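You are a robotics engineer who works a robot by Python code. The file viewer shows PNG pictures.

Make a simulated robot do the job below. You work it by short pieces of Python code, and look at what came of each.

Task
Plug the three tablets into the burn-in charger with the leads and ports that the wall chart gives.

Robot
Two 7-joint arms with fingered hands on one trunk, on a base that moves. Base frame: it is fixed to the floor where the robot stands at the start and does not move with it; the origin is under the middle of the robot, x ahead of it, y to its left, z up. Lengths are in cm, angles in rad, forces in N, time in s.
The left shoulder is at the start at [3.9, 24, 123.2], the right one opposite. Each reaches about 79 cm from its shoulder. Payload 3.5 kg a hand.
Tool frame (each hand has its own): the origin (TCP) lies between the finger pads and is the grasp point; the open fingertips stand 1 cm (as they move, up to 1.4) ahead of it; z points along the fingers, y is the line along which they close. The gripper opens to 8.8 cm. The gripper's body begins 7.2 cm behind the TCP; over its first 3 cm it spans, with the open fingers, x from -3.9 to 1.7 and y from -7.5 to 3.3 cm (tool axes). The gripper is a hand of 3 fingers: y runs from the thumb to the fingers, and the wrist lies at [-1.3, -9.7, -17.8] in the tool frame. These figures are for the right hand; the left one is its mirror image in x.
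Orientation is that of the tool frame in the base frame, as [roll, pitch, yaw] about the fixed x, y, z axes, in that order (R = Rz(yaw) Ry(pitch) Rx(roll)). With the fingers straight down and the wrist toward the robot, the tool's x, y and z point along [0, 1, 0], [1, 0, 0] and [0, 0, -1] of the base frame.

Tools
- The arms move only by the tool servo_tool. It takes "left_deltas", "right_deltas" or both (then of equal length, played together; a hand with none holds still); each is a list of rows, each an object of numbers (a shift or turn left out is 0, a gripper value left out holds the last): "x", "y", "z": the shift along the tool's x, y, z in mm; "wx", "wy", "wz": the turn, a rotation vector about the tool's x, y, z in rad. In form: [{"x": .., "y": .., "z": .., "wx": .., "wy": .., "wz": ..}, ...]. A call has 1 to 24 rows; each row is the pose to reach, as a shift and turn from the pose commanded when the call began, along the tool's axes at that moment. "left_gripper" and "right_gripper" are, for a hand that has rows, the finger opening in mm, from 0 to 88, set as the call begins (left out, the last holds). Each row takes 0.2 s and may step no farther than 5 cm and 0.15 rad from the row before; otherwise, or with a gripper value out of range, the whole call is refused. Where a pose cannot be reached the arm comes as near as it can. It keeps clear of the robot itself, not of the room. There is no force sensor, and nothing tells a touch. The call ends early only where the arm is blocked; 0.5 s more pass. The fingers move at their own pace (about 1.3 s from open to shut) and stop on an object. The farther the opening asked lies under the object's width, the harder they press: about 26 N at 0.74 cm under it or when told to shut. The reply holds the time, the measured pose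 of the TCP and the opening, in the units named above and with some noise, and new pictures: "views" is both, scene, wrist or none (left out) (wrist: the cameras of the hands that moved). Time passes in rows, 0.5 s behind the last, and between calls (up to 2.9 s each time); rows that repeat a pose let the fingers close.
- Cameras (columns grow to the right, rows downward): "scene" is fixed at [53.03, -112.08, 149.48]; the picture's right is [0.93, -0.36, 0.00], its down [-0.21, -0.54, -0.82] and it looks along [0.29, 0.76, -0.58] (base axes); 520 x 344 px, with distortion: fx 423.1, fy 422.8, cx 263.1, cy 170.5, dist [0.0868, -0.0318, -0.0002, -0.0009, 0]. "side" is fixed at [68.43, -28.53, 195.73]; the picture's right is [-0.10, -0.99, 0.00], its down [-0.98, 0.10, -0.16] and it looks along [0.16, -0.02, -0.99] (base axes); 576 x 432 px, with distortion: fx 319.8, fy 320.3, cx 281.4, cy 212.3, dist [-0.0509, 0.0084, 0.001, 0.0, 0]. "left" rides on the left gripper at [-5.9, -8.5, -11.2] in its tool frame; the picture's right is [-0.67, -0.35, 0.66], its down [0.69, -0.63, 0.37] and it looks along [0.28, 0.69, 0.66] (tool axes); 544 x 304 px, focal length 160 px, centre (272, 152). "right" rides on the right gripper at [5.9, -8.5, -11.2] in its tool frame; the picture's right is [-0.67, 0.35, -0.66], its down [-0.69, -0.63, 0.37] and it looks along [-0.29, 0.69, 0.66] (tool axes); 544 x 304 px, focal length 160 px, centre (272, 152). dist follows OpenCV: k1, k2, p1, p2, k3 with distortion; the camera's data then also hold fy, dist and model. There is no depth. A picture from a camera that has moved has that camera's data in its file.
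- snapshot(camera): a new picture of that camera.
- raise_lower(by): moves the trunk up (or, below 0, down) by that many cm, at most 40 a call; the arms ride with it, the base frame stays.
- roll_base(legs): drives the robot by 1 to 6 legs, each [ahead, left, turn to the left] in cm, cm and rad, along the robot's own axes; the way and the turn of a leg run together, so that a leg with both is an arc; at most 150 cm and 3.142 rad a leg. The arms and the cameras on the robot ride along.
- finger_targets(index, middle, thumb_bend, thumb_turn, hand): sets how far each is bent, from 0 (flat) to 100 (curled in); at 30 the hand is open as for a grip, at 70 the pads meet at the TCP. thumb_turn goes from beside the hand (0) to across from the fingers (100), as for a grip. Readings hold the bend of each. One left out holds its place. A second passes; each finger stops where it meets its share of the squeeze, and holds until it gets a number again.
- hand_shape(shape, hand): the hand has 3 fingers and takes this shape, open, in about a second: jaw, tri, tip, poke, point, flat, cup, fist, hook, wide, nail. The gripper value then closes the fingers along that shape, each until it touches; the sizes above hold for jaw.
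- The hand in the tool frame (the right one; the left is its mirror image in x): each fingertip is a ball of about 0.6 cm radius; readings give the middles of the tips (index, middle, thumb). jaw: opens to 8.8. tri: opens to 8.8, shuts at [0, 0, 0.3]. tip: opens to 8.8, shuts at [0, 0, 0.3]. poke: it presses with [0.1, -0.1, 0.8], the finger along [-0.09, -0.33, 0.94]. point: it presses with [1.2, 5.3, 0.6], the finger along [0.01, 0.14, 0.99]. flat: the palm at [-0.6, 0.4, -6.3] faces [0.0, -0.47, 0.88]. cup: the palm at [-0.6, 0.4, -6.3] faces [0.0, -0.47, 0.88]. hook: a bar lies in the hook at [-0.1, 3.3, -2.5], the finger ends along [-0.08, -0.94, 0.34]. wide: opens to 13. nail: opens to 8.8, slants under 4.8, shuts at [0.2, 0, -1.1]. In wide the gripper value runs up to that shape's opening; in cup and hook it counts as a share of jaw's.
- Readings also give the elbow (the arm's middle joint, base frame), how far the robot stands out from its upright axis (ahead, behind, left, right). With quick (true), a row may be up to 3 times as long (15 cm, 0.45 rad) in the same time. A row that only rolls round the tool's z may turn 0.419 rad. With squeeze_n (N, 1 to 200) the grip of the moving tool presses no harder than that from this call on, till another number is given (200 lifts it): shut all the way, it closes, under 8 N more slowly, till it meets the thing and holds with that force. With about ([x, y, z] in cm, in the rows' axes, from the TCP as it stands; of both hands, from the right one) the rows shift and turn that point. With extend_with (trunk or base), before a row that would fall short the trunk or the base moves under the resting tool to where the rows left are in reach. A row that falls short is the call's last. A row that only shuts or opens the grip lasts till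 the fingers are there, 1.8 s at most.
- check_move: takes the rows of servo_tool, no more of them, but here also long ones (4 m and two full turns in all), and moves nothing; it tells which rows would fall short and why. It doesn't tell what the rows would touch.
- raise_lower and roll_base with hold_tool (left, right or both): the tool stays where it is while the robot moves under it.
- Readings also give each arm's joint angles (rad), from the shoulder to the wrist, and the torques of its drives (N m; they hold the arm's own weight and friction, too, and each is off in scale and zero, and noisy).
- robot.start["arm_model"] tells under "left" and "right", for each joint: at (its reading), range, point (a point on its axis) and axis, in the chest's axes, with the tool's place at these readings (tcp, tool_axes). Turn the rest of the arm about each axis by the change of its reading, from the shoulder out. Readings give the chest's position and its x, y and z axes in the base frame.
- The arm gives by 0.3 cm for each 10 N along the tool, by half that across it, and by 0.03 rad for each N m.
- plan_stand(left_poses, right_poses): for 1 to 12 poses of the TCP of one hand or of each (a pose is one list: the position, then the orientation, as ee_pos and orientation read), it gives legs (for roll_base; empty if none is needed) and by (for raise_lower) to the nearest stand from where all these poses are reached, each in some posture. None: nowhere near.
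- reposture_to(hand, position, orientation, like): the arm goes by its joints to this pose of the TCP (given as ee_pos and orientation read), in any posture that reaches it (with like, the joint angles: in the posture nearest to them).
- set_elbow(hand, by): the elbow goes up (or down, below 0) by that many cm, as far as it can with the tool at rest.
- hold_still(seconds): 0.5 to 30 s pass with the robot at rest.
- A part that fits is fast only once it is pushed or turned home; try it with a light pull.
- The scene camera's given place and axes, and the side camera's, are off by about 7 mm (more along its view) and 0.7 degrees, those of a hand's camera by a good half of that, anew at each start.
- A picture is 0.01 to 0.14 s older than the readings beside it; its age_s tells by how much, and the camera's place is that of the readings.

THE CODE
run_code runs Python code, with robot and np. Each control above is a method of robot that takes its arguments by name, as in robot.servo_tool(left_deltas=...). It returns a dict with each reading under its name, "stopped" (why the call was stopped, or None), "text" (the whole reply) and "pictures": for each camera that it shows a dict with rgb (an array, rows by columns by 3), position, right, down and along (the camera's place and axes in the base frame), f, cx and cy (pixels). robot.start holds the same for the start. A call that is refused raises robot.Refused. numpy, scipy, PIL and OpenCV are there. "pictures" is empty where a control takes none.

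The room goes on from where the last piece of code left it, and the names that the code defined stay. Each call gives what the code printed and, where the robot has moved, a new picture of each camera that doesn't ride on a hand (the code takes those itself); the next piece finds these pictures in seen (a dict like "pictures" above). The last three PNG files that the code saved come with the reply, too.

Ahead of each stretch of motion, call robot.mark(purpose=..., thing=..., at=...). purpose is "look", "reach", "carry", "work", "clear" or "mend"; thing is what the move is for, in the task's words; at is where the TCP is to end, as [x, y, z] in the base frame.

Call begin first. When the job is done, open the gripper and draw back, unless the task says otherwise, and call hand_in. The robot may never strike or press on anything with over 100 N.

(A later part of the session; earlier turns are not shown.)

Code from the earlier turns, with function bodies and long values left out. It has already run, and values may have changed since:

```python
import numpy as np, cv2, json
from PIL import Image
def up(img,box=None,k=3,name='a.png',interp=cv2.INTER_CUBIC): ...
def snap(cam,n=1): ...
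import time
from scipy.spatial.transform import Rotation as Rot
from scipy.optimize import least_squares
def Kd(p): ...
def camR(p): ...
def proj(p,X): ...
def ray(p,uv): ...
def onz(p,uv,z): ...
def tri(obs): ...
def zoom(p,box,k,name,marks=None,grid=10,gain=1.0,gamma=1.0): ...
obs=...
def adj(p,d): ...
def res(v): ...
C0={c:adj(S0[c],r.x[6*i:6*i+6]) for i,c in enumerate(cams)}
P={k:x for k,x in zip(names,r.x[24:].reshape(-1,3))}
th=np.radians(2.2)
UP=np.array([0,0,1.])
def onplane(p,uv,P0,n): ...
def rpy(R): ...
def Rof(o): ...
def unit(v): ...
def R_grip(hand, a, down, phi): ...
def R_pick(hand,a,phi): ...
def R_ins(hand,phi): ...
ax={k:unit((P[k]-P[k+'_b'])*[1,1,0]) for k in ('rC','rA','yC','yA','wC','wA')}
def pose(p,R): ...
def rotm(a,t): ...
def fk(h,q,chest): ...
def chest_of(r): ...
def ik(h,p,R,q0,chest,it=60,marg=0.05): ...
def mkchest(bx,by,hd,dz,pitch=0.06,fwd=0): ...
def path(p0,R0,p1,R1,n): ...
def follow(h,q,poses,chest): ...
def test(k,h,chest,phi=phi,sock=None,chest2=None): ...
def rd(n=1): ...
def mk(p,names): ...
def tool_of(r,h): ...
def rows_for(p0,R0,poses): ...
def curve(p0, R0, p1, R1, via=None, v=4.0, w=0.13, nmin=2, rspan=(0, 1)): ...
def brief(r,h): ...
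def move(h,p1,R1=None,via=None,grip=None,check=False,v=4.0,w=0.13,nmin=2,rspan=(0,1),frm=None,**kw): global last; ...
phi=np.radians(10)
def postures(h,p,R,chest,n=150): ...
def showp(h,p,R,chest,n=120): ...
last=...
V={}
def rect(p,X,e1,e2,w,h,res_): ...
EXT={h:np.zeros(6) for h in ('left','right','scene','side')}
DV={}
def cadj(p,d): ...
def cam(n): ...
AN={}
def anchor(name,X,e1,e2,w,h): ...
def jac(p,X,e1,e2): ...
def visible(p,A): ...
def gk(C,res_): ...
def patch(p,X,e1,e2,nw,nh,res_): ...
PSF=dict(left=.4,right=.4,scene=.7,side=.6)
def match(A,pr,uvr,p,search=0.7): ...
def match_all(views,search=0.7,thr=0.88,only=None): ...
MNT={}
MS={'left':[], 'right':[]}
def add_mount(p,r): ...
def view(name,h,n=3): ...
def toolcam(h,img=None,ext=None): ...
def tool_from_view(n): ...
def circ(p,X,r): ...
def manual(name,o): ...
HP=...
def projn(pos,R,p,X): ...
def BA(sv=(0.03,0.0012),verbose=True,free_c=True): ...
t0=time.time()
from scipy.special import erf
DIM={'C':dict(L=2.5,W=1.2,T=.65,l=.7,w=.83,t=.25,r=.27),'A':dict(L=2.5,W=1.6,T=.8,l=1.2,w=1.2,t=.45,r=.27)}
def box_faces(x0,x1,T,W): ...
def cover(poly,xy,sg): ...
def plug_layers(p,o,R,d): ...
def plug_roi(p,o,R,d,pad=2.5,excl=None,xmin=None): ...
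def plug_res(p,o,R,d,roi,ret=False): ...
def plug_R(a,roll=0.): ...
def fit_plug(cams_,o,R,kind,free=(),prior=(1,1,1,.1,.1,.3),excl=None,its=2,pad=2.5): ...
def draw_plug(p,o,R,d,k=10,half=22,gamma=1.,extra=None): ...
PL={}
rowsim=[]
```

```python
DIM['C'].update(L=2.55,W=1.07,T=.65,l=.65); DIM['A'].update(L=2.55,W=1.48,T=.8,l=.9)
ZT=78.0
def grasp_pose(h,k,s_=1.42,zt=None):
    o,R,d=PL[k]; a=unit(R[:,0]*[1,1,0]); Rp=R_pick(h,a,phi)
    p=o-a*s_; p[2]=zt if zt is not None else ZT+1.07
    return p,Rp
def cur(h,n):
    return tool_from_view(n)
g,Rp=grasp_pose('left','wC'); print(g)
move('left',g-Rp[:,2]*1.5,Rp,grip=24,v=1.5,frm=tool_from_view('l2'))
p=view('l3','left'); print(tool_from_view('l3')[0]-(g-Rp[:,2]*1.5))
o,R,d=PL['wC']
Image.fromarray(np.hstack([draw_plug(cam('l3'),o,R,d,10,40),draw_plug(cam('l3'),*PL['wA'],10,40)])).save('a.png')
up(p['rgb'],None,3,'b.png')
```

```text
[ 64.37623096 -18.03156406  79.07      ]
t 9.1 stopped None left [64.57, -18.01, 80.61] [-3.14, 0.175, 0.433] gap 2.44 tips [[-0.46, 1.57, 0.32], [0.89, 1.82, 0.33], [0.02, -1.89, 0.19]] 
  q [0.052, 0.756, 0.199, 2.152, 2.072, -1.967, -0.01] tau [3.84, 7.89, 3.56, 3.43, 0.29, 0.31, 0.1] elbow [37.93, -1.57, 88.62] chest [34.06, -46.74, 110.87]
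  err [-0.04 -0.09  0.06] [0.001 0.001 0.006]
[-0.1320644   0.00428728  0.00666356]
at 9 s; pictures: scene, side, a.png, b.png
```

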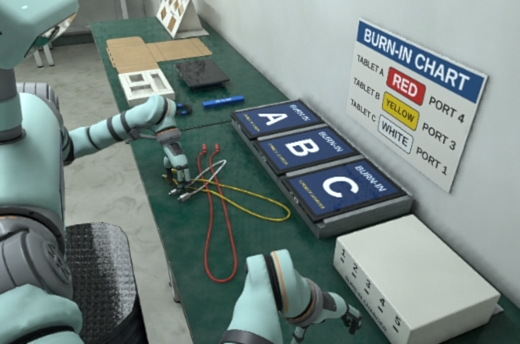

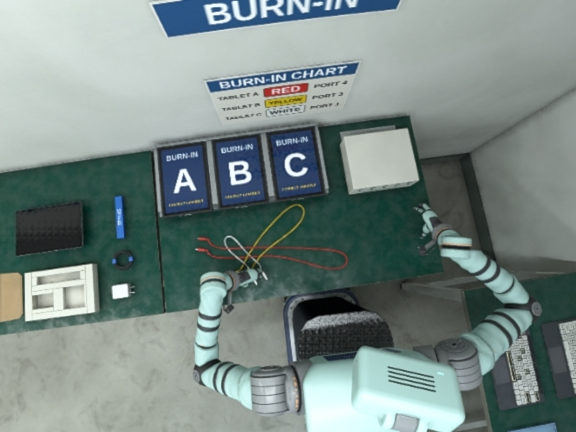

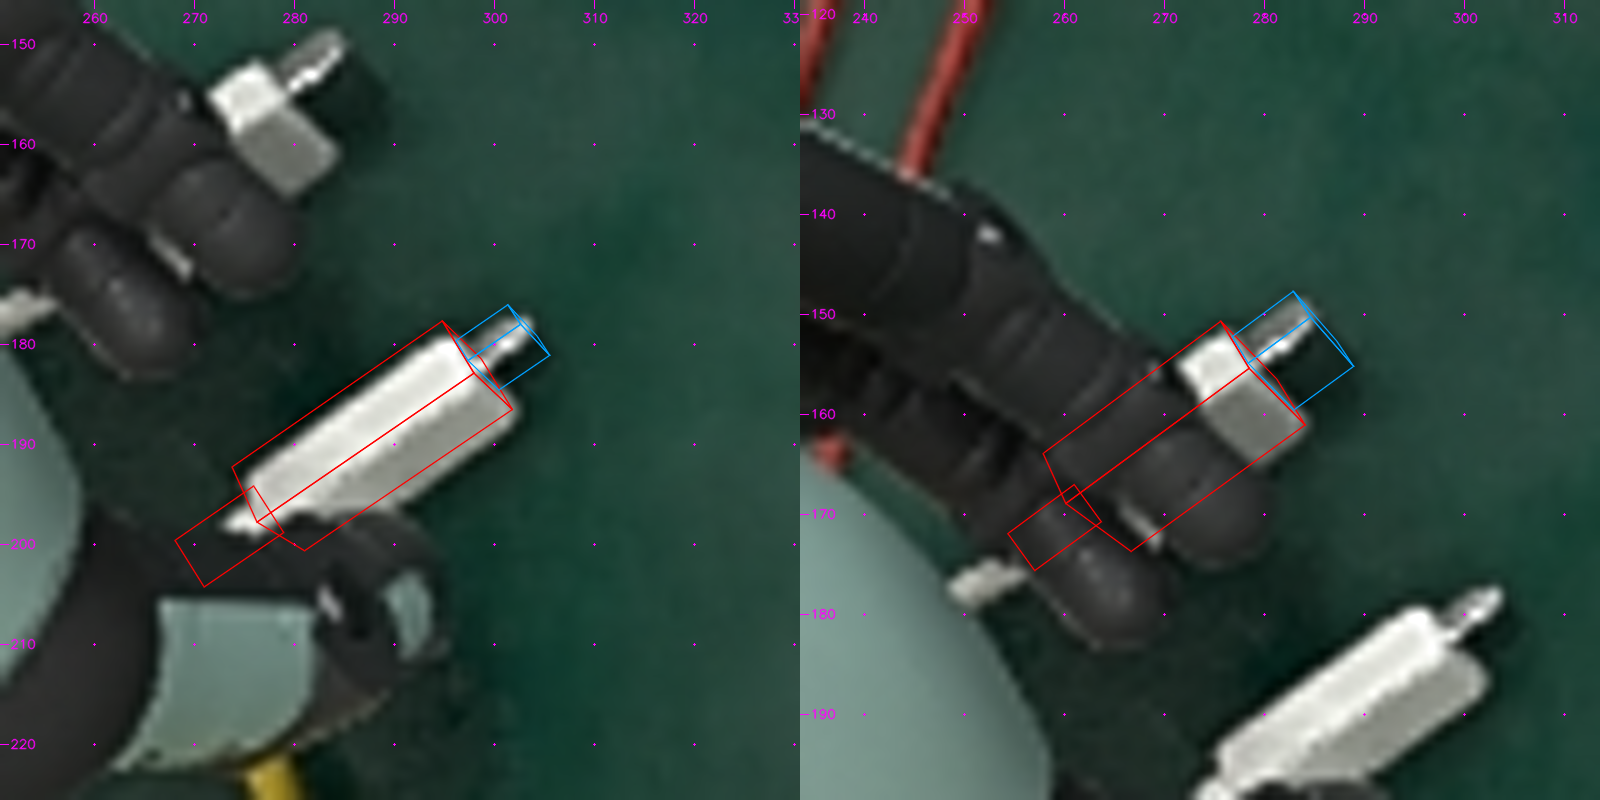

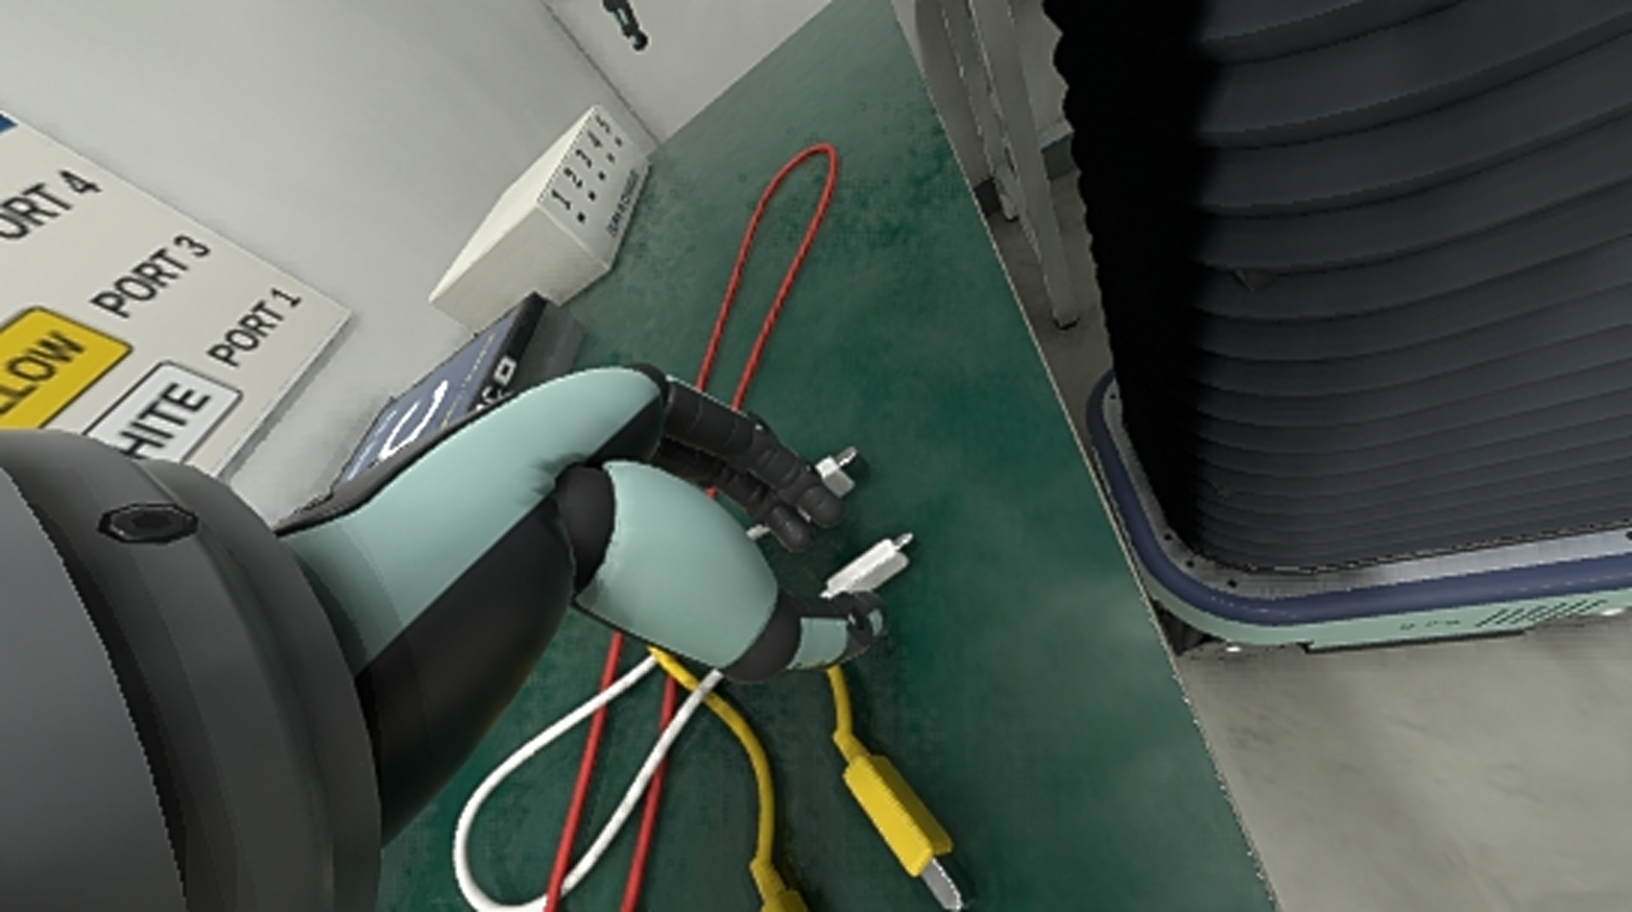

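```python
match_all(['l3'],0.5); _=BA()
def polymask(polys,shape=(304,544)):
    m=np.zeros(shape,np.uint8)
    for q in polys: cv2.fillPoly(m,[np.array(q,np.int32)],1)
    return m>0
ex=polymask([[(255,195),(290,195),(297,202),(297,225),(255,225)]])
o,R,d=PL['wC']
o,R,d,sd,c=fit_plug([cam(n) for n in ('l3','l2','l0','r0','scene','side')],o,R,'C',free=('L','W','T','l'),excl=[ex]+[None]*5)
print(o.round(2),np.degrees(rpy(R)).round(1),{a:round(float(b),2) for a,b in d.items()},sd.round(3),c); PL['wC']=(o,R,d)
Image.fromarray(np.hstack([draw_plug(cam(n),o,R,d,12,22) for n in ('l3','l2','l0')])).save('a.png')
```

```text
left [ 9.610e-02 -2.348e-01  4.431e-01  1.000e-04  3.100e-03 -4.000e-04] sd [0.0828 0.0767 0.0978 0.0015 0.0014 0.0012]
right [ 0.3147 -0.1039  0.169   0.0029 -0.003   0.0041] sd [0.0875 0.0769 0.108  0.0019 0.0017 0.0014]
scene [ 0.6305 -0.5711 -0.1844 -0.0043 -0.0014  0.0038] sd [0.1804 0.1819 0.1523 0.0014 0.0017 0.0013]
side [ 0.0481  0.0688 -0.0273 -0.0002  0.0009 -0.0015] sd [0.2321 0.263  0.1804 0.0023 0.002  0.0016]
angles [2.28 1.99 2.08] pitch 4.394 cost 49.3 359
[[0.52, 4.92, 0.21], [-0.95, 4.96, 0.32], [-0.07, -4.43, -3.33], [-0.25, -4.66, -2.31]]
l0 24 med 0.23 [-0.011  -0.0157  0.0076 -0.0011  0.0005 -0.0001]
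r0 41 med 0.08 [-0.0046  0.0146 -0.0053  0.0006  0.0002  0.0003]
l1 19 med 0.06 [-0.0063  0.0025  0.0035  0.0007  0.0005  0.0008]
r1 14 med 0.07 [ 0.0002 -0.0002  0.0068  0.0001 -0.0001 -0.    ]
l2 15 med 0.11 [ 0.0167  0.0041 -0.0093  0.0001 -0.0007 -0.0002]
scene 65 med 0.08 
side 51 med 0.07 
l3 16 med 0.12 [-0.0043 -0.0062  0.0028 -0.0001  0.0001 -0.0005]
port1 [ 92.02 -59.28  82.69] [0.08 0.06 0.12]
port3 [ 92.38 -68.06  82.71] [0.09 0.06 0.12]
port4 [ 92.55 -72.45  82.7 ] [0.09 0.06 0.12]
pA [89.85  3.21 82.52] [0.15 0.09 0.13]
pB [ 90.59 -16.95  82.58] [0.1  0.08 0.13]
pC [ 91.27 -37.54  82.51] [0.08 0.05 0.12]
letB [103.88 -16.77  83.42] [0.11 0.08 0.13]
tab_gap [55.56 15.2  77.53] [0.21 0.25 0.37]
tab_FR [ 59.77 -87.36  77.91] [0.17 0.33 0.26]
tipwC [ 62.41 -18.83  78.9 ] [0.14 0.11 0.2 ]
tipwA [ 64.04 -22.37  79.15] [0.14 0.12 0.21]
[ 63.1  -18.61  78.46] [   0.9    3.1 -156. ] {'L': 2.55, 'W': 0.99, 'T': 0.64, 'l': 0.62, 'w': 0.83, 't': 0.25, 'r': 0.27} [0.01  0.01  0.016 0.013 0.007 0.004 0.018 0.025 0.009 0.019] 1796.0853507263064
at 9 s; pictures: a.png
```

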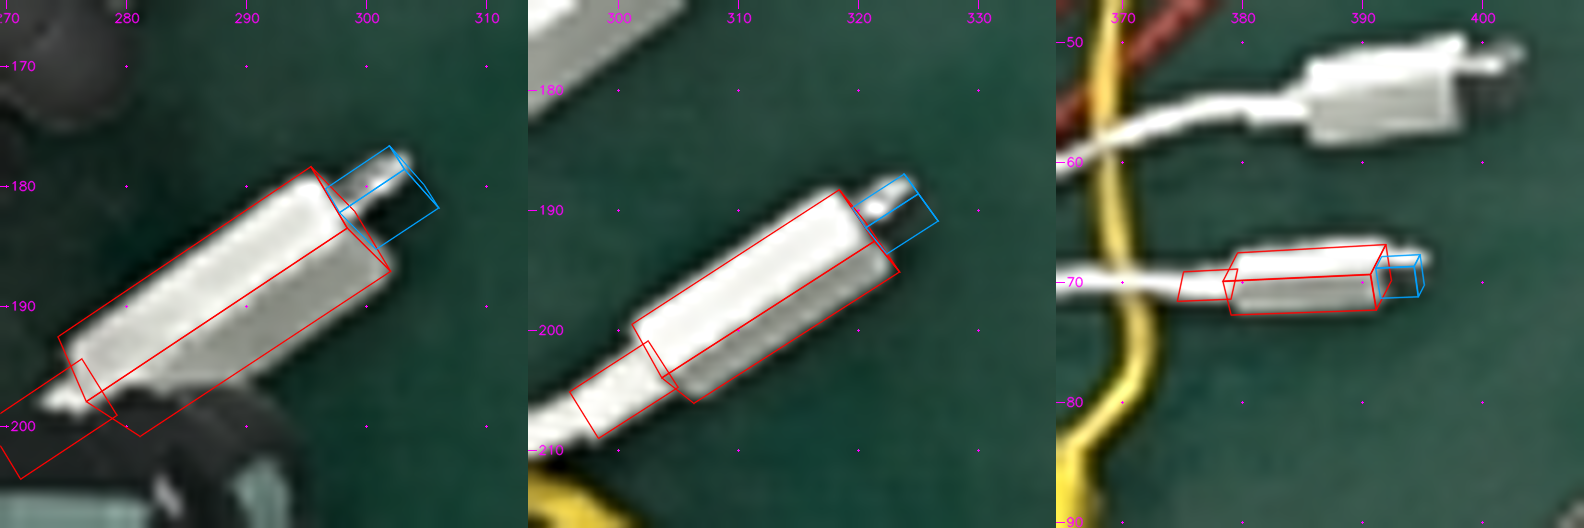

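```python
ZT=77.95
g,Rp=grasp_pose('left','wC'); print(g)
move('left',g,Rp,v=1.0,frm=tool_from_view('l3'))
p=view('l4','left'); print(tool_from_view('l4')[0]-g)
def grip(h,mm,**kw):
    global last
    last=robot.servo_tool(**{h+'_deltas':[{}],h+'_gripper':mm},**kw); brief(last,h); return last
if np.abs(tool_from_view('l4')[0]-g).max()<0.2:
    grip('left',0)
    p=view('l5','left'); print(tool_from_view('l5')[0]-g)
    Image.fromarray(np.hstack([draw_plug(cam(n),*PL['wC'],12,32) for n in ('l4','l5')])).save('a.png')
```

```text
[ 64.39917686 -18.03137285  79.02      ]
t 9.8 stopped None left [64.46, -18.23, 79.12] [3.138, 0.175, 0.418] gap 2.34 tips [[-0.54, 1.7, 0.35], [0.91, 1.69, 0.29], [0.04, -1.9, 0.3]] 
  q [0.044, 0.724, 0.183, 2.128, 2.039, -1.963, -0.058] tau [1.65, 6.6, 2.65, 2.3, -0.08, -0.14, 0.07] elbow [37.57, -2.3, 87.97] chest [34.05, -46.77, 110.88]
  err [ 0.06 -0.2   0.1 ] [-0.003 -0.001  0.001]
[ 0.10343669 -0.14600989  0.16910269]
t 11.6 stopped None left [64.56, -18.25, 79.13] [3.141, 0.171, 0.416] gap 0.17 tips [[-0.55, 0.76, 0.3], [1.0, 0.81, 0.22], [-0.01, -0.54, 0.23]] 
  q [0.042, 0.721, 0.183, 2.133, 2.028, -1.962, -0.059] tau [3.23, 7.79, 3.14, 2.68, -0.12, -0.06, 0.03] elbow [37.25, -2.14, 87.58] chest [34.02, -46.78, 110.87]
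[-0.02921278 -0.1697582   0.11286431]
at 12 s; pictures: scene, side, a.png
```

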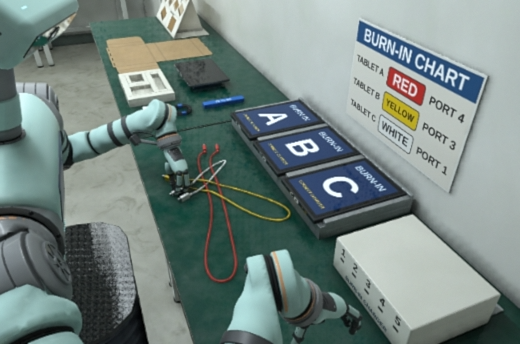

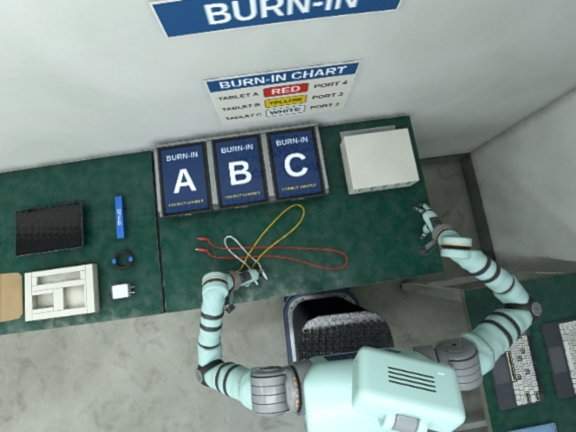

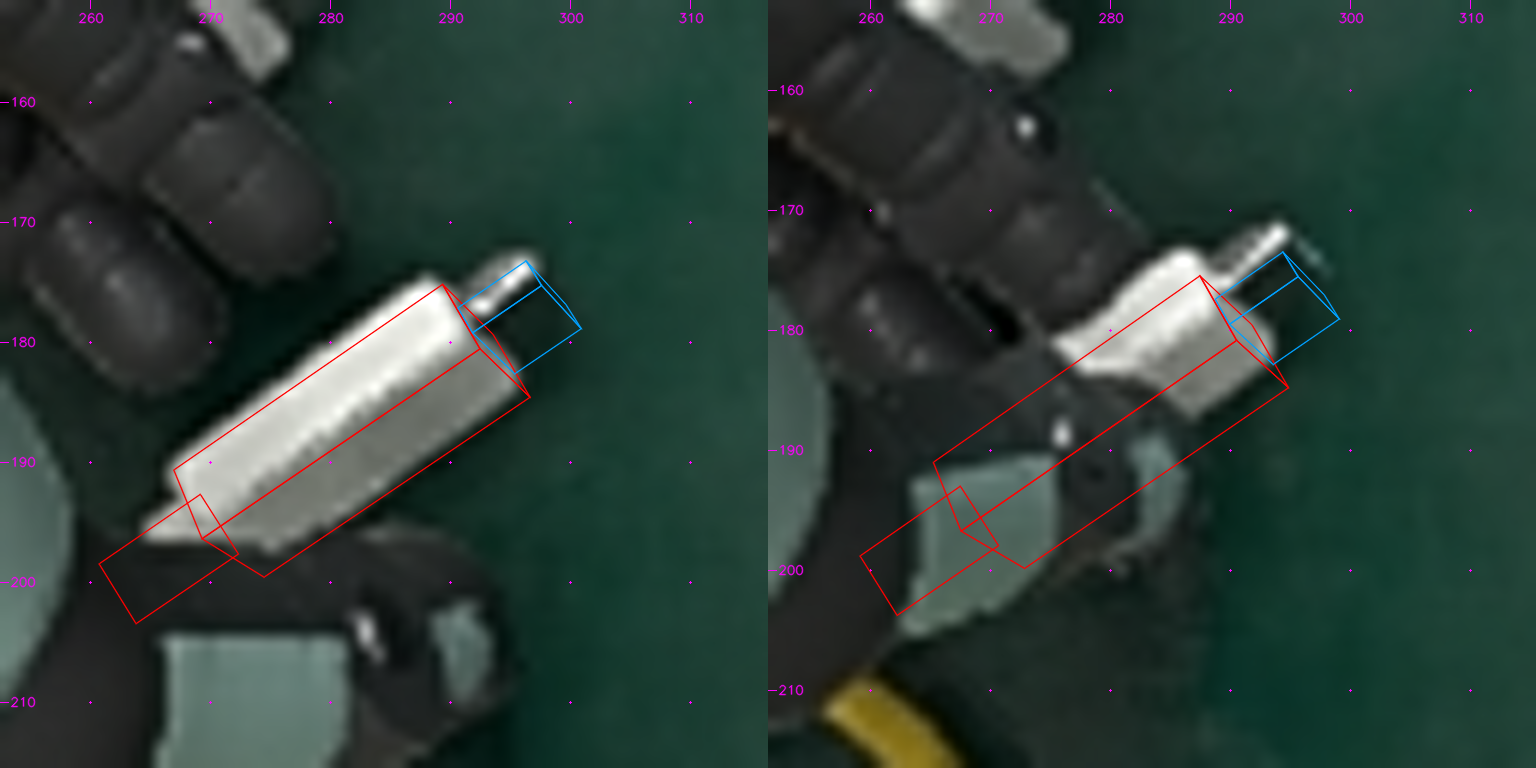

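```python
match_all(['l4','l5'],0.6); _=BA(sv=(0.06,0.002))
DIM['C'].update(L=2.55,W=1.0,T=.64,l=.63)
def to_tool(n,o,R):
    t,Rt=tool_from_view(n); return Rt.T@(o-t),Rt.T@R
ex4=polymask([[(255,195),(292,195),(297,202),(297,225),(255,225)],[(250,160),(281,160),(281,174),(270,185),(250,185)]])
ex3=ex
o,R,d=PL['wC']
o,R,d,sd,c=fit_plug([cam(n) for n in ('l4','l3','l2','l0','r0','scene','side')],o,R,'C',excl=[ex4,ex3]+[None]*5); PL['wC']=(o,R,d)
print(o.round(2),np.degrees(rpy(R)).round(1))
for n in ('l4','l5'):
    a,b=to_tool(n,o,R); print(n,a.round(2),b.round(2).tolist(),tool_from_view(n)[0].round(2))
Image.fromarray(np.hstack([draw_plug(cam(n),o,R,d,12,22) for n in ('l3','l4','l5')])).save('a.png')
```

```text
left [ 0.1047 -0.2524  0.3993  0.001   0.0034 -0.0007] sd [0.0846 0.0807 0.1107 0.0016 0.0015 0.0015]
right [ 0.3085 -0.0867  0.1155  0.0016 -0.0029  0.0035] sd [0.091  0.0819 0.1228 0.0025 0.0022 0.0018]
scene [ 0.5955 -0.571  -0.1888 -0.0048 -0.0013  0.004 ] sd [0.1995 0.1854 0.184  0.0014 0.0018 0.0015]
side [ 0.0779  0.1067 -0.0638 -0.0002  0.0013 -0.0014] sd [0.2378 0.2691 0.2081 0.0023 0.0021 0.0018]
angles [2.23 2.01 2.1 ] pitch 4.396 cost 50.7 423
[[0.52, 4.92, 0.22], [-0.95, 4.96, 0.33], [-0.12, -4.43, -3.26], [-0.29, -4.66, -2.24]]
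l0 24 med 0.22 [-0.0339 -0.0387  0.0302 -0.0017  0.0008 -0.0003]
r0 41 med 0.07 [-0.0042  0.0389 -0.0107  0.0011  0.0002  0.0005]
l1 19 med 0.07 [-0.0148  0.0035  0.0063  0.0008  0.0013  0.0011]
r1 14 med 0.07 [-0.0074  0.0022  0.0174  0.0001 -0.      0.    ]
l2 15 med 0.09 [ 0.0392  0.007  -0.0363 -0.0003 -0.0007 -0.0003]
scene 65 med 0.08 
side 51 med 0.08 
l3 16 med 0.11 [-0.0175 -0.0238  0.0073 -0.0003  0.0001 -0.0007]
l4 16 med 0.09 [ 0.0276  0.0032 -0.0117  0.0005  0.0005 -0.0005]
l5 16 med 0.1 [-0.0119  0.0039  0.0183  0.0005 -0.0011  0.0006]
port1 [ 91.99 -59.24  82.72] [0.1  0.08 0.13]
port3 [ 92.34 -68.03  82.75] [0.11 0.08 0.13]
port4 [ 92.51 -72.42  82.75] [0.11 0.09 0.13]
pA [89.79  3.23 82.58] [0.16 0.1  0.14]
pB [ 90.54 -16.92  82.64] [0.11 0.09 0.13]
pC [ 91.22 -37.52  82.58] [0.09 0.06 0.13]
letB [103.83 -16.74  83.48] [0.13 0.09 0.14]
tab_gap [55.52 15.19 77.64] [0.21 0.25 0.36]
tab_FR [ 59.73 -87.34  77.91] [0.19 0.34 0.27]
tipwC [ 62.38 -18.8   78.95] [0.14 0.11 0.21]
tipwA [ 64.01 -22.33  79.19] [0.15 0.12 0.21]
[ 63.03 -18.58  78.61] [-1.000e-01  2.600e+00 -1.557e+02]
l4 [-1.39 -0.23  0.83] [[-0.98, 0.0, -0.22], [0.0, 1.0, 0.0], [0.22, 0.0, -0.98]] [ 64.51 -18.17  79.18]
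l5 [-1.27 -0.2   0.73] [[-0.98, 0.0, -0.21], [0.0, 1.0, -0.0], [0.21, -0.0, -0.98]] [ 64.38 -18.2   79.11]
at 12 s; pictures: a.png
```

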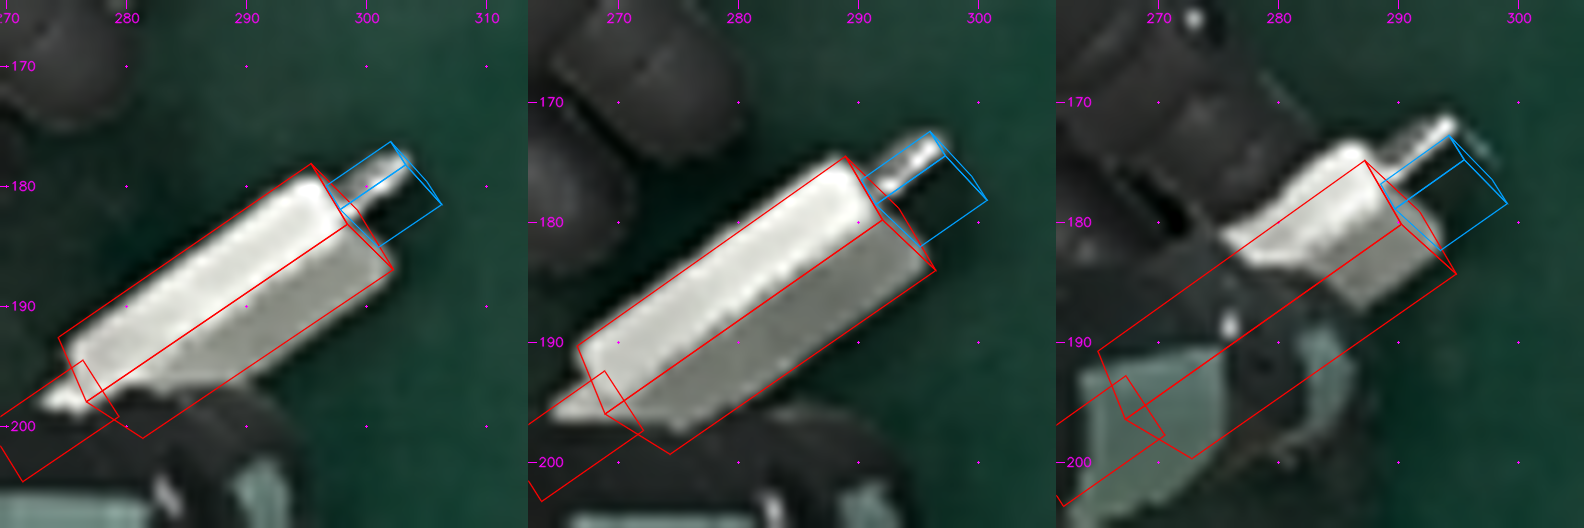

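```python
def shift(a,b,c,w=14):
    g=lambda im:cv2.GaussianBlur(im.astype(np.float32).mean(2),(0,0),.8)[c[1]-w:c[1]+w,c[0]-w:c[0]+w]
    M=np.eye(2,3,dtype=np.float32)
    try: cc,M=cv2.findTransformECC(g(a),g(b),M,cv2.MOTION_TRANSLATION,(3,100,1e-6),None,1)
    except Exception: return None
    return M[:,2].round(2),round(cc,3)
for nm,X in (('yA',P['yA_f']),('wloop',np.array([80.,-9,78.3])),('redloop',onz(C0['side'],(347,259),78.3)),('port3',AN['port3']['X']),('w32',AN['w32']['X']),('wA',P['wA'])):
    u4=proj(cadj(V['l4'],EXT['left']),X)[0];u5=proj(cadj(V['l5'],EXT['left']),X)[0]
    print(nm,u4.round(0),'pred',(u5-u4).round(2),'seen',shift(V['l4']['rgb'],V['l5']['rgb'],np.clip(u4,15,[528,288]).astype(int),14 if nm!='wA' else 7))
for n in ('l2','l3','l4','l5'):
    t,R=tool_of(V[n]['rd'],'left'); p,Rf,_,_=fk('left',V[n]['rd']['left_joint angles'],chest_of(V[n]['rd']))
    t2=V[n]['position']-camR(V[n]).T@MNT['left'][1]@MNT['left'][0]
    print(n,t,t2.round(2),p.round(2))
```

```text
yA [308. 293.] pred [-2.54  0.17] seen (array([-0.95,  0.34], dtype=float32), 0.988)
wloop [154. 302.] pred [ 0.18 -0.1 ] seen (array([-0.82,  0.5 ], dtype=float32), 0.949)
redloop [263.  47.] pred [-1.16 -0.45] seen (array([-0.95, -0.55], dtype=float32), 0.966)
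port3 [195.  56.] pred [-0.79  0.04] seen (array([-0.88, -0.14], dtype=float32), 0.978)
w32 [ 19. 104.] pred [0.54 1.61] seen (array([-0.5,  1.2], dtype=float32), 0.99)
wA [282. 147.] pred [-1.76  0.23] seen (array([-0.58,  2.5 ], dtype=float32), 0.916)
l2 [ 65.05 -17.11  86.02] [ 65.11 -17.24  86.01] [ 64.92 -17.2   86.19]
l3 [ 64.57 -18.01  80.61] [ 64.5  -17.93  80.54] [ 64.46 -17.98  80.73]
l4 [ 64.46 -18.23  79.12] [ 64.53 -18.18  79.19] [ 64.43 -18.15  79.33]
l5 [ 64.56 -18.25  79.13] [ 64.37 -18.2   79.13] [ 64.41 -18.14  79.27]
at 12 s; pictures: none, as the robot has not moved
```

```python
def fuse(p,r):
    h=p['hand']; t,R=tool_of(r,h); tm,Rm=MNT[h]
    if 'raw' not in p: p['raw']=(p['position'].copy(),camR(p))
    pos,Rc=p['raw']; R2=Rc.T@Rm; t2=pos-R2@tm
    Rf=Rot.from_matrix(np.array([R,R2])).mean().as_matrix(); tf=(t+t2)/2
    p['position']=tf+Rf@tm; p['right'],p['down'],p['along']=Rm@Rf.T
for n,p in V.items():
    if 'rd' in p: fuse(p,p['rd'])
def view(name,h,n=3):
    p=snap(h,n); p['hand']=h; p['rd']=last; fuse(p,last); V[name]=p; return p
print(MNT)
_=BA(sv=(0.045,0.0015),verbose=False)
def sockR(h,Dn): 
    y=-UP; return np.stack([Dn,y,np.cross(Dn,y)],1)
def tool_for(o_t,R_t,o_w,R_w):
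    Rt=R_w@R_t.T; return o_w-Rt@o_t,Rt
a=unit([-.976,0,.215]); R_t=np.stack([a,[0,1,0],np.cross(a,[0,1,0])],1); o_t=np.array([-1.33,.1,.78])
th=np.radians(2.1); D=np.array([np.cos(th),np.sin(th),0]); L=np.array([-np.sin(th),np.cos(th),0])
pre,Rpre=tool_for(o_t,R_t,AN['pC']['X']-D*6.0+UP*0.5,sockR('left',D))
print(pre,rpy(Rpre))
def curve(p0,R0,p1,R1,via=None,v=4.0,w=0.13,nmin=2,rspan=(0,1)):
    cp=[p0]+[np.array(x,float) for x in (via or [])]+[p1]
    from math import comb
    def bez(s_): n=len(cp)-1; return sum(comb(n,i)*s_**i*(1-s_)**(n-i)*cp[i] for i in range(n+1))
    rv=Rot.from_matrix(R1@R0.T).as_rotvec()
    for n,e in [(n,.55) for n in range(nmin,25)]+[(24,e) for e in (.45,.35,.25,.15,.05,0)]:
        u=np.linspace(0,1,n+1); ss=(1-e)*u+e*(0.5-0.5*np.cos(np.pi*u))
        rs=np.clip((ss-rspan[0])/(rspan[1]-rspan[0]),0,1)
        ps=[bez(s_) for s_ in ss]
        if max(np.linalg.norm(np.diff(ps,axis=0),axis=1))<=v and np.diff(rs).max()*np.linalg.norm(rv)<=w: break
    return [(p,Rot.from_rotvec(rv*s_).as_matrix()@R0) for p,s_ in zip(ps[1:],rs[1:])]
def preview(h,p1,R1,via,rspan=(0,1),w=.147,every=3,frm=None,q=None,chest=None):
    p0,R0=frm or tool_of(last,h); q=np.array(last[h+'_joint angles']) if q is None else q; ch=chest or chest_of(last); sg=1 if h=='right' else -1
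    ps=curve(p0,R0,p1,R1,via,4,w,2,rspan)
    print('rot',np.linalg.norm(Rot.from_matrix(R1@R0.T).as_rotvec()).round(2),len(ps))
    for i,(p,R) in enumerate(ps):
        q,e,er,pts=ik(h,p,R,q,ch)
        if i%every==every-1 or i==len(ps)-1:
            print(i,p.round(1),'knuckle z',(p+R@[0,3.6,-5])[2].round(1),'cam',(p+R@[5.9*sg,-8.5,-11.2]).round(0),'wrist',pts[5].round(0),'elb',pts[3].round(0),q.round(2),round(e+20*er,2))
    return q
p0=tool_of(last,'left')[0]
via=[p0+[0.5,0,13],pre+[-7,4,7]]
preview('left',pre,Rpre,via,(0.03,1))
move('left',pre,Rpre,via,check=True,w=.147,rspan=(0.03,1))
```

```text
{'left': (array([ -5.89385195,  -8.55485068, -11.1619094 ]), array([[-0.67009657, -0.34853524,  0.65535774],
       [ 0.68568474, -0.62877947,  0.36670535],
       [ 0.28426575,  0.6950968 ,  0.66032827]])), 'right': (array([  5.92857137,  -8.47273522, -11.24466475]), array([[-0.66915411,  0.34775617, -0.65673314],
       [-0.68521665, -0.63075724,  0.36417502],
       [-0.28759507,  0.6936937 ,  0.66036212]]))}
[ 83.7605734  -37.33325774  83.16041842] [-1.57079633  0.         -2.88811681]
rot 2.91 24
2 [ 65.1 -18.7  82.7] knuckle z 87.3 cam [ 59. -13.  95.] wrist [66. -7. 99.] elb [40.  0. 90.] [ 0.11  0.85  0.15  2.12  2.13 -1.92  0.21] 0.0
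5 [ 66.4 -20.2  85.7] knuckle z 89.4 cam [ 62. -15.  99.] wrist [ 68.  -7. 101.] elb [42.  2. 93.] [ 0.2   0.96  0.08  2.07  2.22 -1.83  0.56] 0.0
8 [ 68.7 -22.9  87.8] knuckle z 90.0 cam [ 67. -17. 102.] wrist [ 71.  -8. 102.] elb [45.  2. 95.] [ 0.32  1.02 -0.04  2.    2.25 -1.72  0.93] 0.0
11 [ 71.7 -26.3  88.6] knuckle z 89.0 cam [ 72. -20. 103.] wrist [ 73. -10. 101.] elb [48.  2. 95.] [ 0.43  1.02 -0.17  1.94  2.23 -1.6   1.29] 0.0
14 [ 75.2 -30.   88.3] knuckle z 86.9 cam [ 78. -22. 101.] wrist [ 75. -13.  99.] elb [50.  0. 95.] [ 0.52  0.98 -0.3   1.88  2.15 -1.46  1.66] 0.0
17 [ 78.5 -33.3  87. ] knuckle z 84.3 cam [ 82. -24.  98.] wrist [ 77. -16.  97.] elb [52. -1. 94.] [ 0.58  0.91 -0.41  1.82  2.05 -1.33  2.01] 0.0
20 [ 81.5 -35.8  85.2] knuckle z 81.8 cam [ 85. -25.  95.] wrist [ 77. -18.  95.] elb [53. -3. 93.] [ 0.63  0.85 -0.49  1.76  1.94 -1.21  2.33] 0.0
23 [ 83.8 -37.3  83.2] knuckle z 79.6 cam [ 87. -25.  92.] wrist [ 78. -20.  93.] elb [54. -4. 92.] [ 0.66  0.8  -0.56  1.71  1.84 -1.11  2.62] 0.0
24 every row is in reach
left fingertips at the last pose, as now bent (base frame): [[84.3, -37.3, 82.3], [82.8, -37.6, 82.2], [83.8, -37.4, 83.6]]
at 12 s; pictures: scene, side
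```

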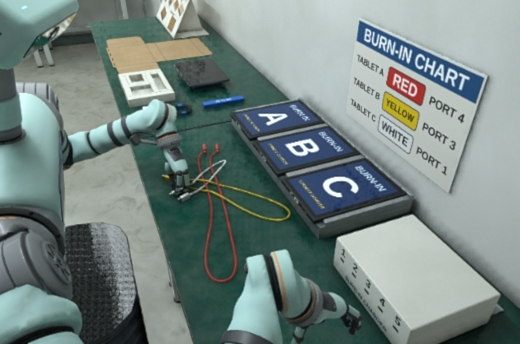

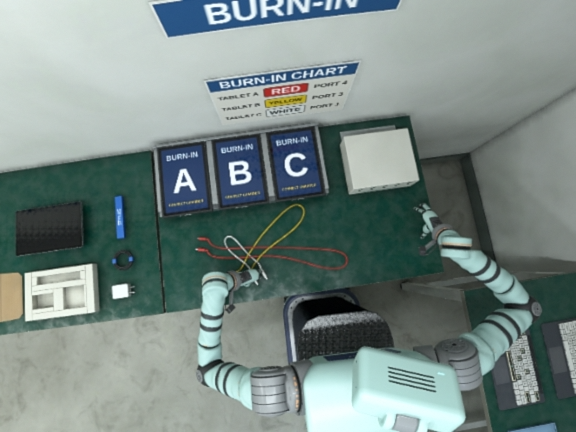

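```python
pre,Rpre=tool_for(o_t,R_t,AN['pC']['X']-D*8.0+UP*0.6,sockR('left',D))
via=[p0+[0.5,0,13],pre+[-6,4,6]]
robot.mark(purpose='carry',thing='white lead, small plug to tablet C',at=[89.8,-37.4,82.6])
move('left',pre,Rpre,via,w=.147,rspan=(0.03,1))
p=view('l6','left')
up(p['rgb'],None,3,'a.png')
zoom(cam('l6'),(260,110,380,210),12,'b.png',marks=[tuple(proj(cam('l6'),AN['pC']['X'])[0])],gamma=.75)
```

```text
t 16.8 stopped None left [81.84, -37.32, 83.13] [-1.568, -0.002, -2.892] gap 0.16 tips [[-0.55, 0.76, 0.3], [1.0, 0.81, 0.22], [-0.01, -0.54, 0.23]] 
  q [0.597, 0.815, -0.529, 1.801, 1.81, -1.117, 2.663] tau [8.7, 6.43, 4.4, 3.8, 0.18, 0.35, 0.06] elbow [52.42, -3.5, 91.31] chest [34.04, -46.64, 110.81]
  err [ 0.08  0.09 -0.13] [-0.003  0.001 -0.004]
at 17 s; pictures: scene, side, a.png, b.png
```

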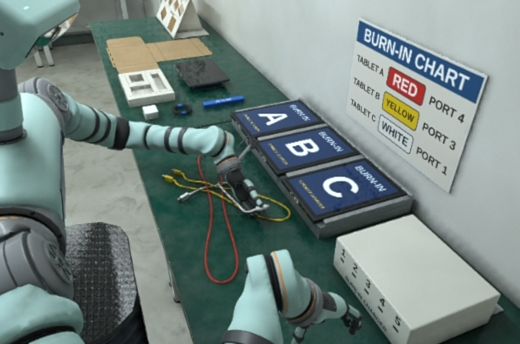

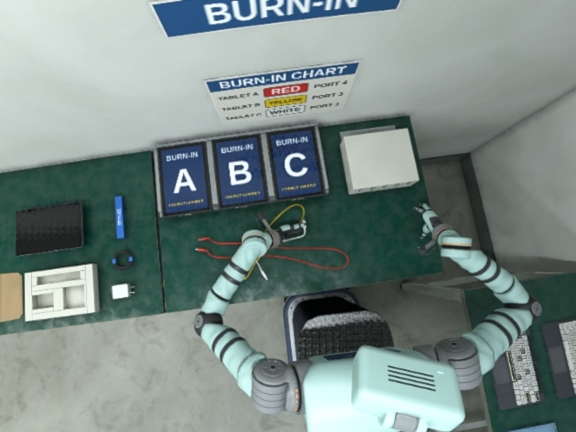

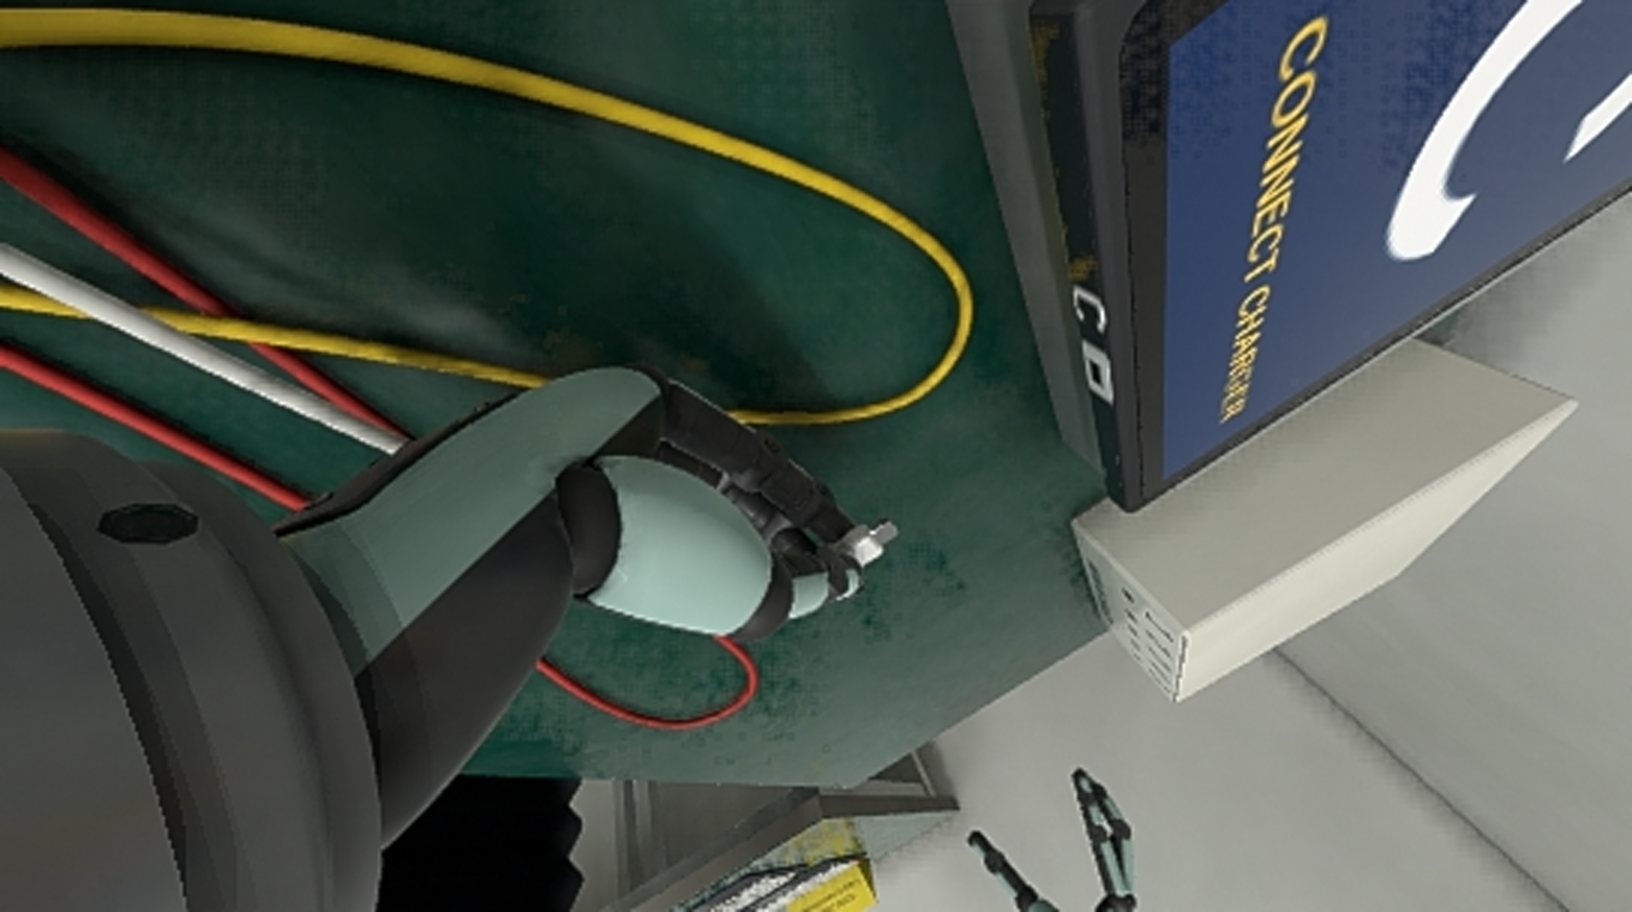

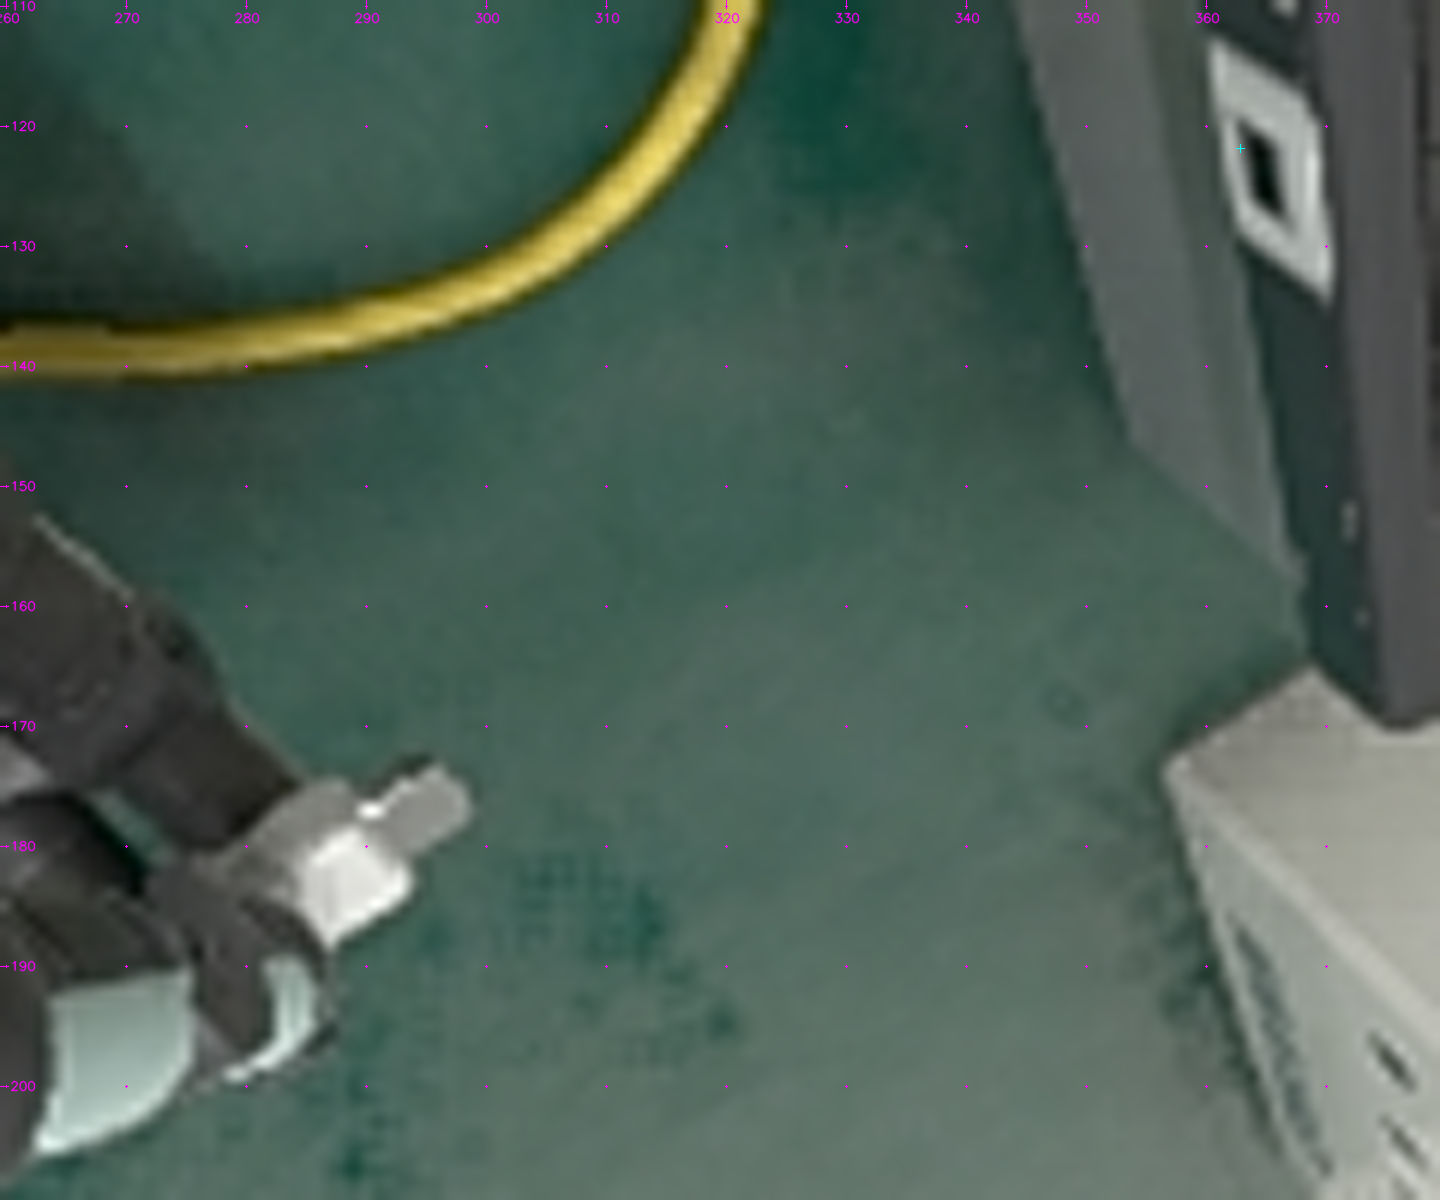

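```python
match_all(['l6'],0.6); print([k for k,A in AN.items() if 'l6' in A['obs']])
def rectpoly(X,e1,e2,w,h): return np.array([X-e1*w/2-e2*h/2,X+e1*w/2-e2*h/2,X+e1*w/2+e2*h/2,X-e1*w/2+e2*h/2])
def slot_fit(p,X,w,h,W,H,label=False):
    # centre of a dark slot in one picture; the slot lies in the front plane through X
    def roi(Xc):
        q=proj(p,rectpoly(Xc,-L,-UP,W,H)); lo=np.maximum(np.floor(q.min(0)).astype(int)-2,0); hi=np.minimum(np.ceil(q.max(0)).astype(int)+2,[p['rgb'].shape[1]-1,p['rgb'].shape[0]-1])
        u,v=np.meshgrid(np.arange(lo[0],hi[0]+1),np.arange(lo[1],hi[1]+1)); xy=np.stack([u.ravel(),v.ravel()],1).astype(float)
        m=cover(q,xy,.05)>.5; xy=xy[m]; return xy,p['rgb'][xy[:,1].astype(int),xy[:,0].astype(int)].astype(float).mean(1)
    v=np.zeros(4); sg=PSF[p['hand']]+.02
    for it in range(3):
        xy,I=roi(X-L*v[0]-UP*v[1])
        def f(v):
            Xc=X-L*v[0]-UP*v[1]; c=cover(proj(p,rectpoly(Xc,-L,-UP,w+v[2],h+v[3])),xy,sg)
            if label:
                c2=cover(proj(p,rectpoly(Xc,-L,-UP,*label)),xy,sg); A=np.stack([c,c2-c,1-c2],1)
            else: A=np.stack([c,1-c],1)
            return np.r_[(A@np.linalg.lstsq(A,I,rcond=None)[0]-I)/10,v[2:]/.05]
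        v=least_squares(f,v,x_scale=.1).x
    Xc=X-L*v[0]-UP*v[1]; return proj(p,Xc)[0],Xc,(round(w+v[2],2),round(h+v[3],2))
for n in ('l6','l1','r0','l3','l4'):
    print(n,*[np.round(x,2) for x in slot_fit(cam(n),AN['pC']['X'],.95,.36,2.4,1.2,(2.2,1.05))],AN['pC']['obs'].get(n))
for n in ('r1','l1','l3'):
    print(n,*[np.round(x,2) for x in slot_fit(cam(n),AN['port1']['X'],1.35,.55,2.4,1.5)],AN['port1']['obs'].get(n))
Image.fromarray(np.vstack([rect(cam(n),AN['pC']['X'],-L,-UP,7,2.5,0.008) for n in ('l6','l1','l4')])).save('a.png')
F6={c:dict(snap(c,8),hand=c) for c in ('scene','side')}
def fx(p): return cadj(p,EXT[p['hand']])
t,Rt=tool_from_view('l6'); o=t+Rt@o_t; R=Rt@R_t
Image.fromarray(np.hstack([draw_plug(p,o,R,DIM['C'],14,18) for p in (cam('l6'),fx(F6['scene']),fx(F6['side']))])).save('b.png')
```

```text
['sC3', 'pC']
l6 [365.29 123.92] [ 91.24 -37.6   82.83] [0.96 0.39] [363.11650816 121.01071516]
l1 [259.63 125.98] [ 91.25 -37.76  82.77] [1.03 0.35] [259.69477996 127.35679395]
r0 [294.28 115.1 ] [ 91.25 -37.74  82.71] [1.04 0.24] [293.46704634 114.93583195]
l3 [167.89 122.96] [ 91.25 -37.75  82.76] [0.98 0.37] [168.44608708 124.2302409 ]
l4 [160.61 120.76] [ 91.25 -37.77  82.77] [0.96 0.37] [161.19931214 122.0913333 ]
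r1 [195.57  40.27] [ 92.03 -59.48  82.74] [1.38 0.57] [194.08266118  39.13486366]
l1 [350.75  18.5 ] [ 92.03 -59.49  82.73] [1.36 0.54] [349.65678363  20.24608784]
l3 [193.26  72.05] [ 92.03 -59.46  82.72] [1.29 0.59] [193.20801596  72.58389867]
at 17 s; pictures: a.png, b.png
```

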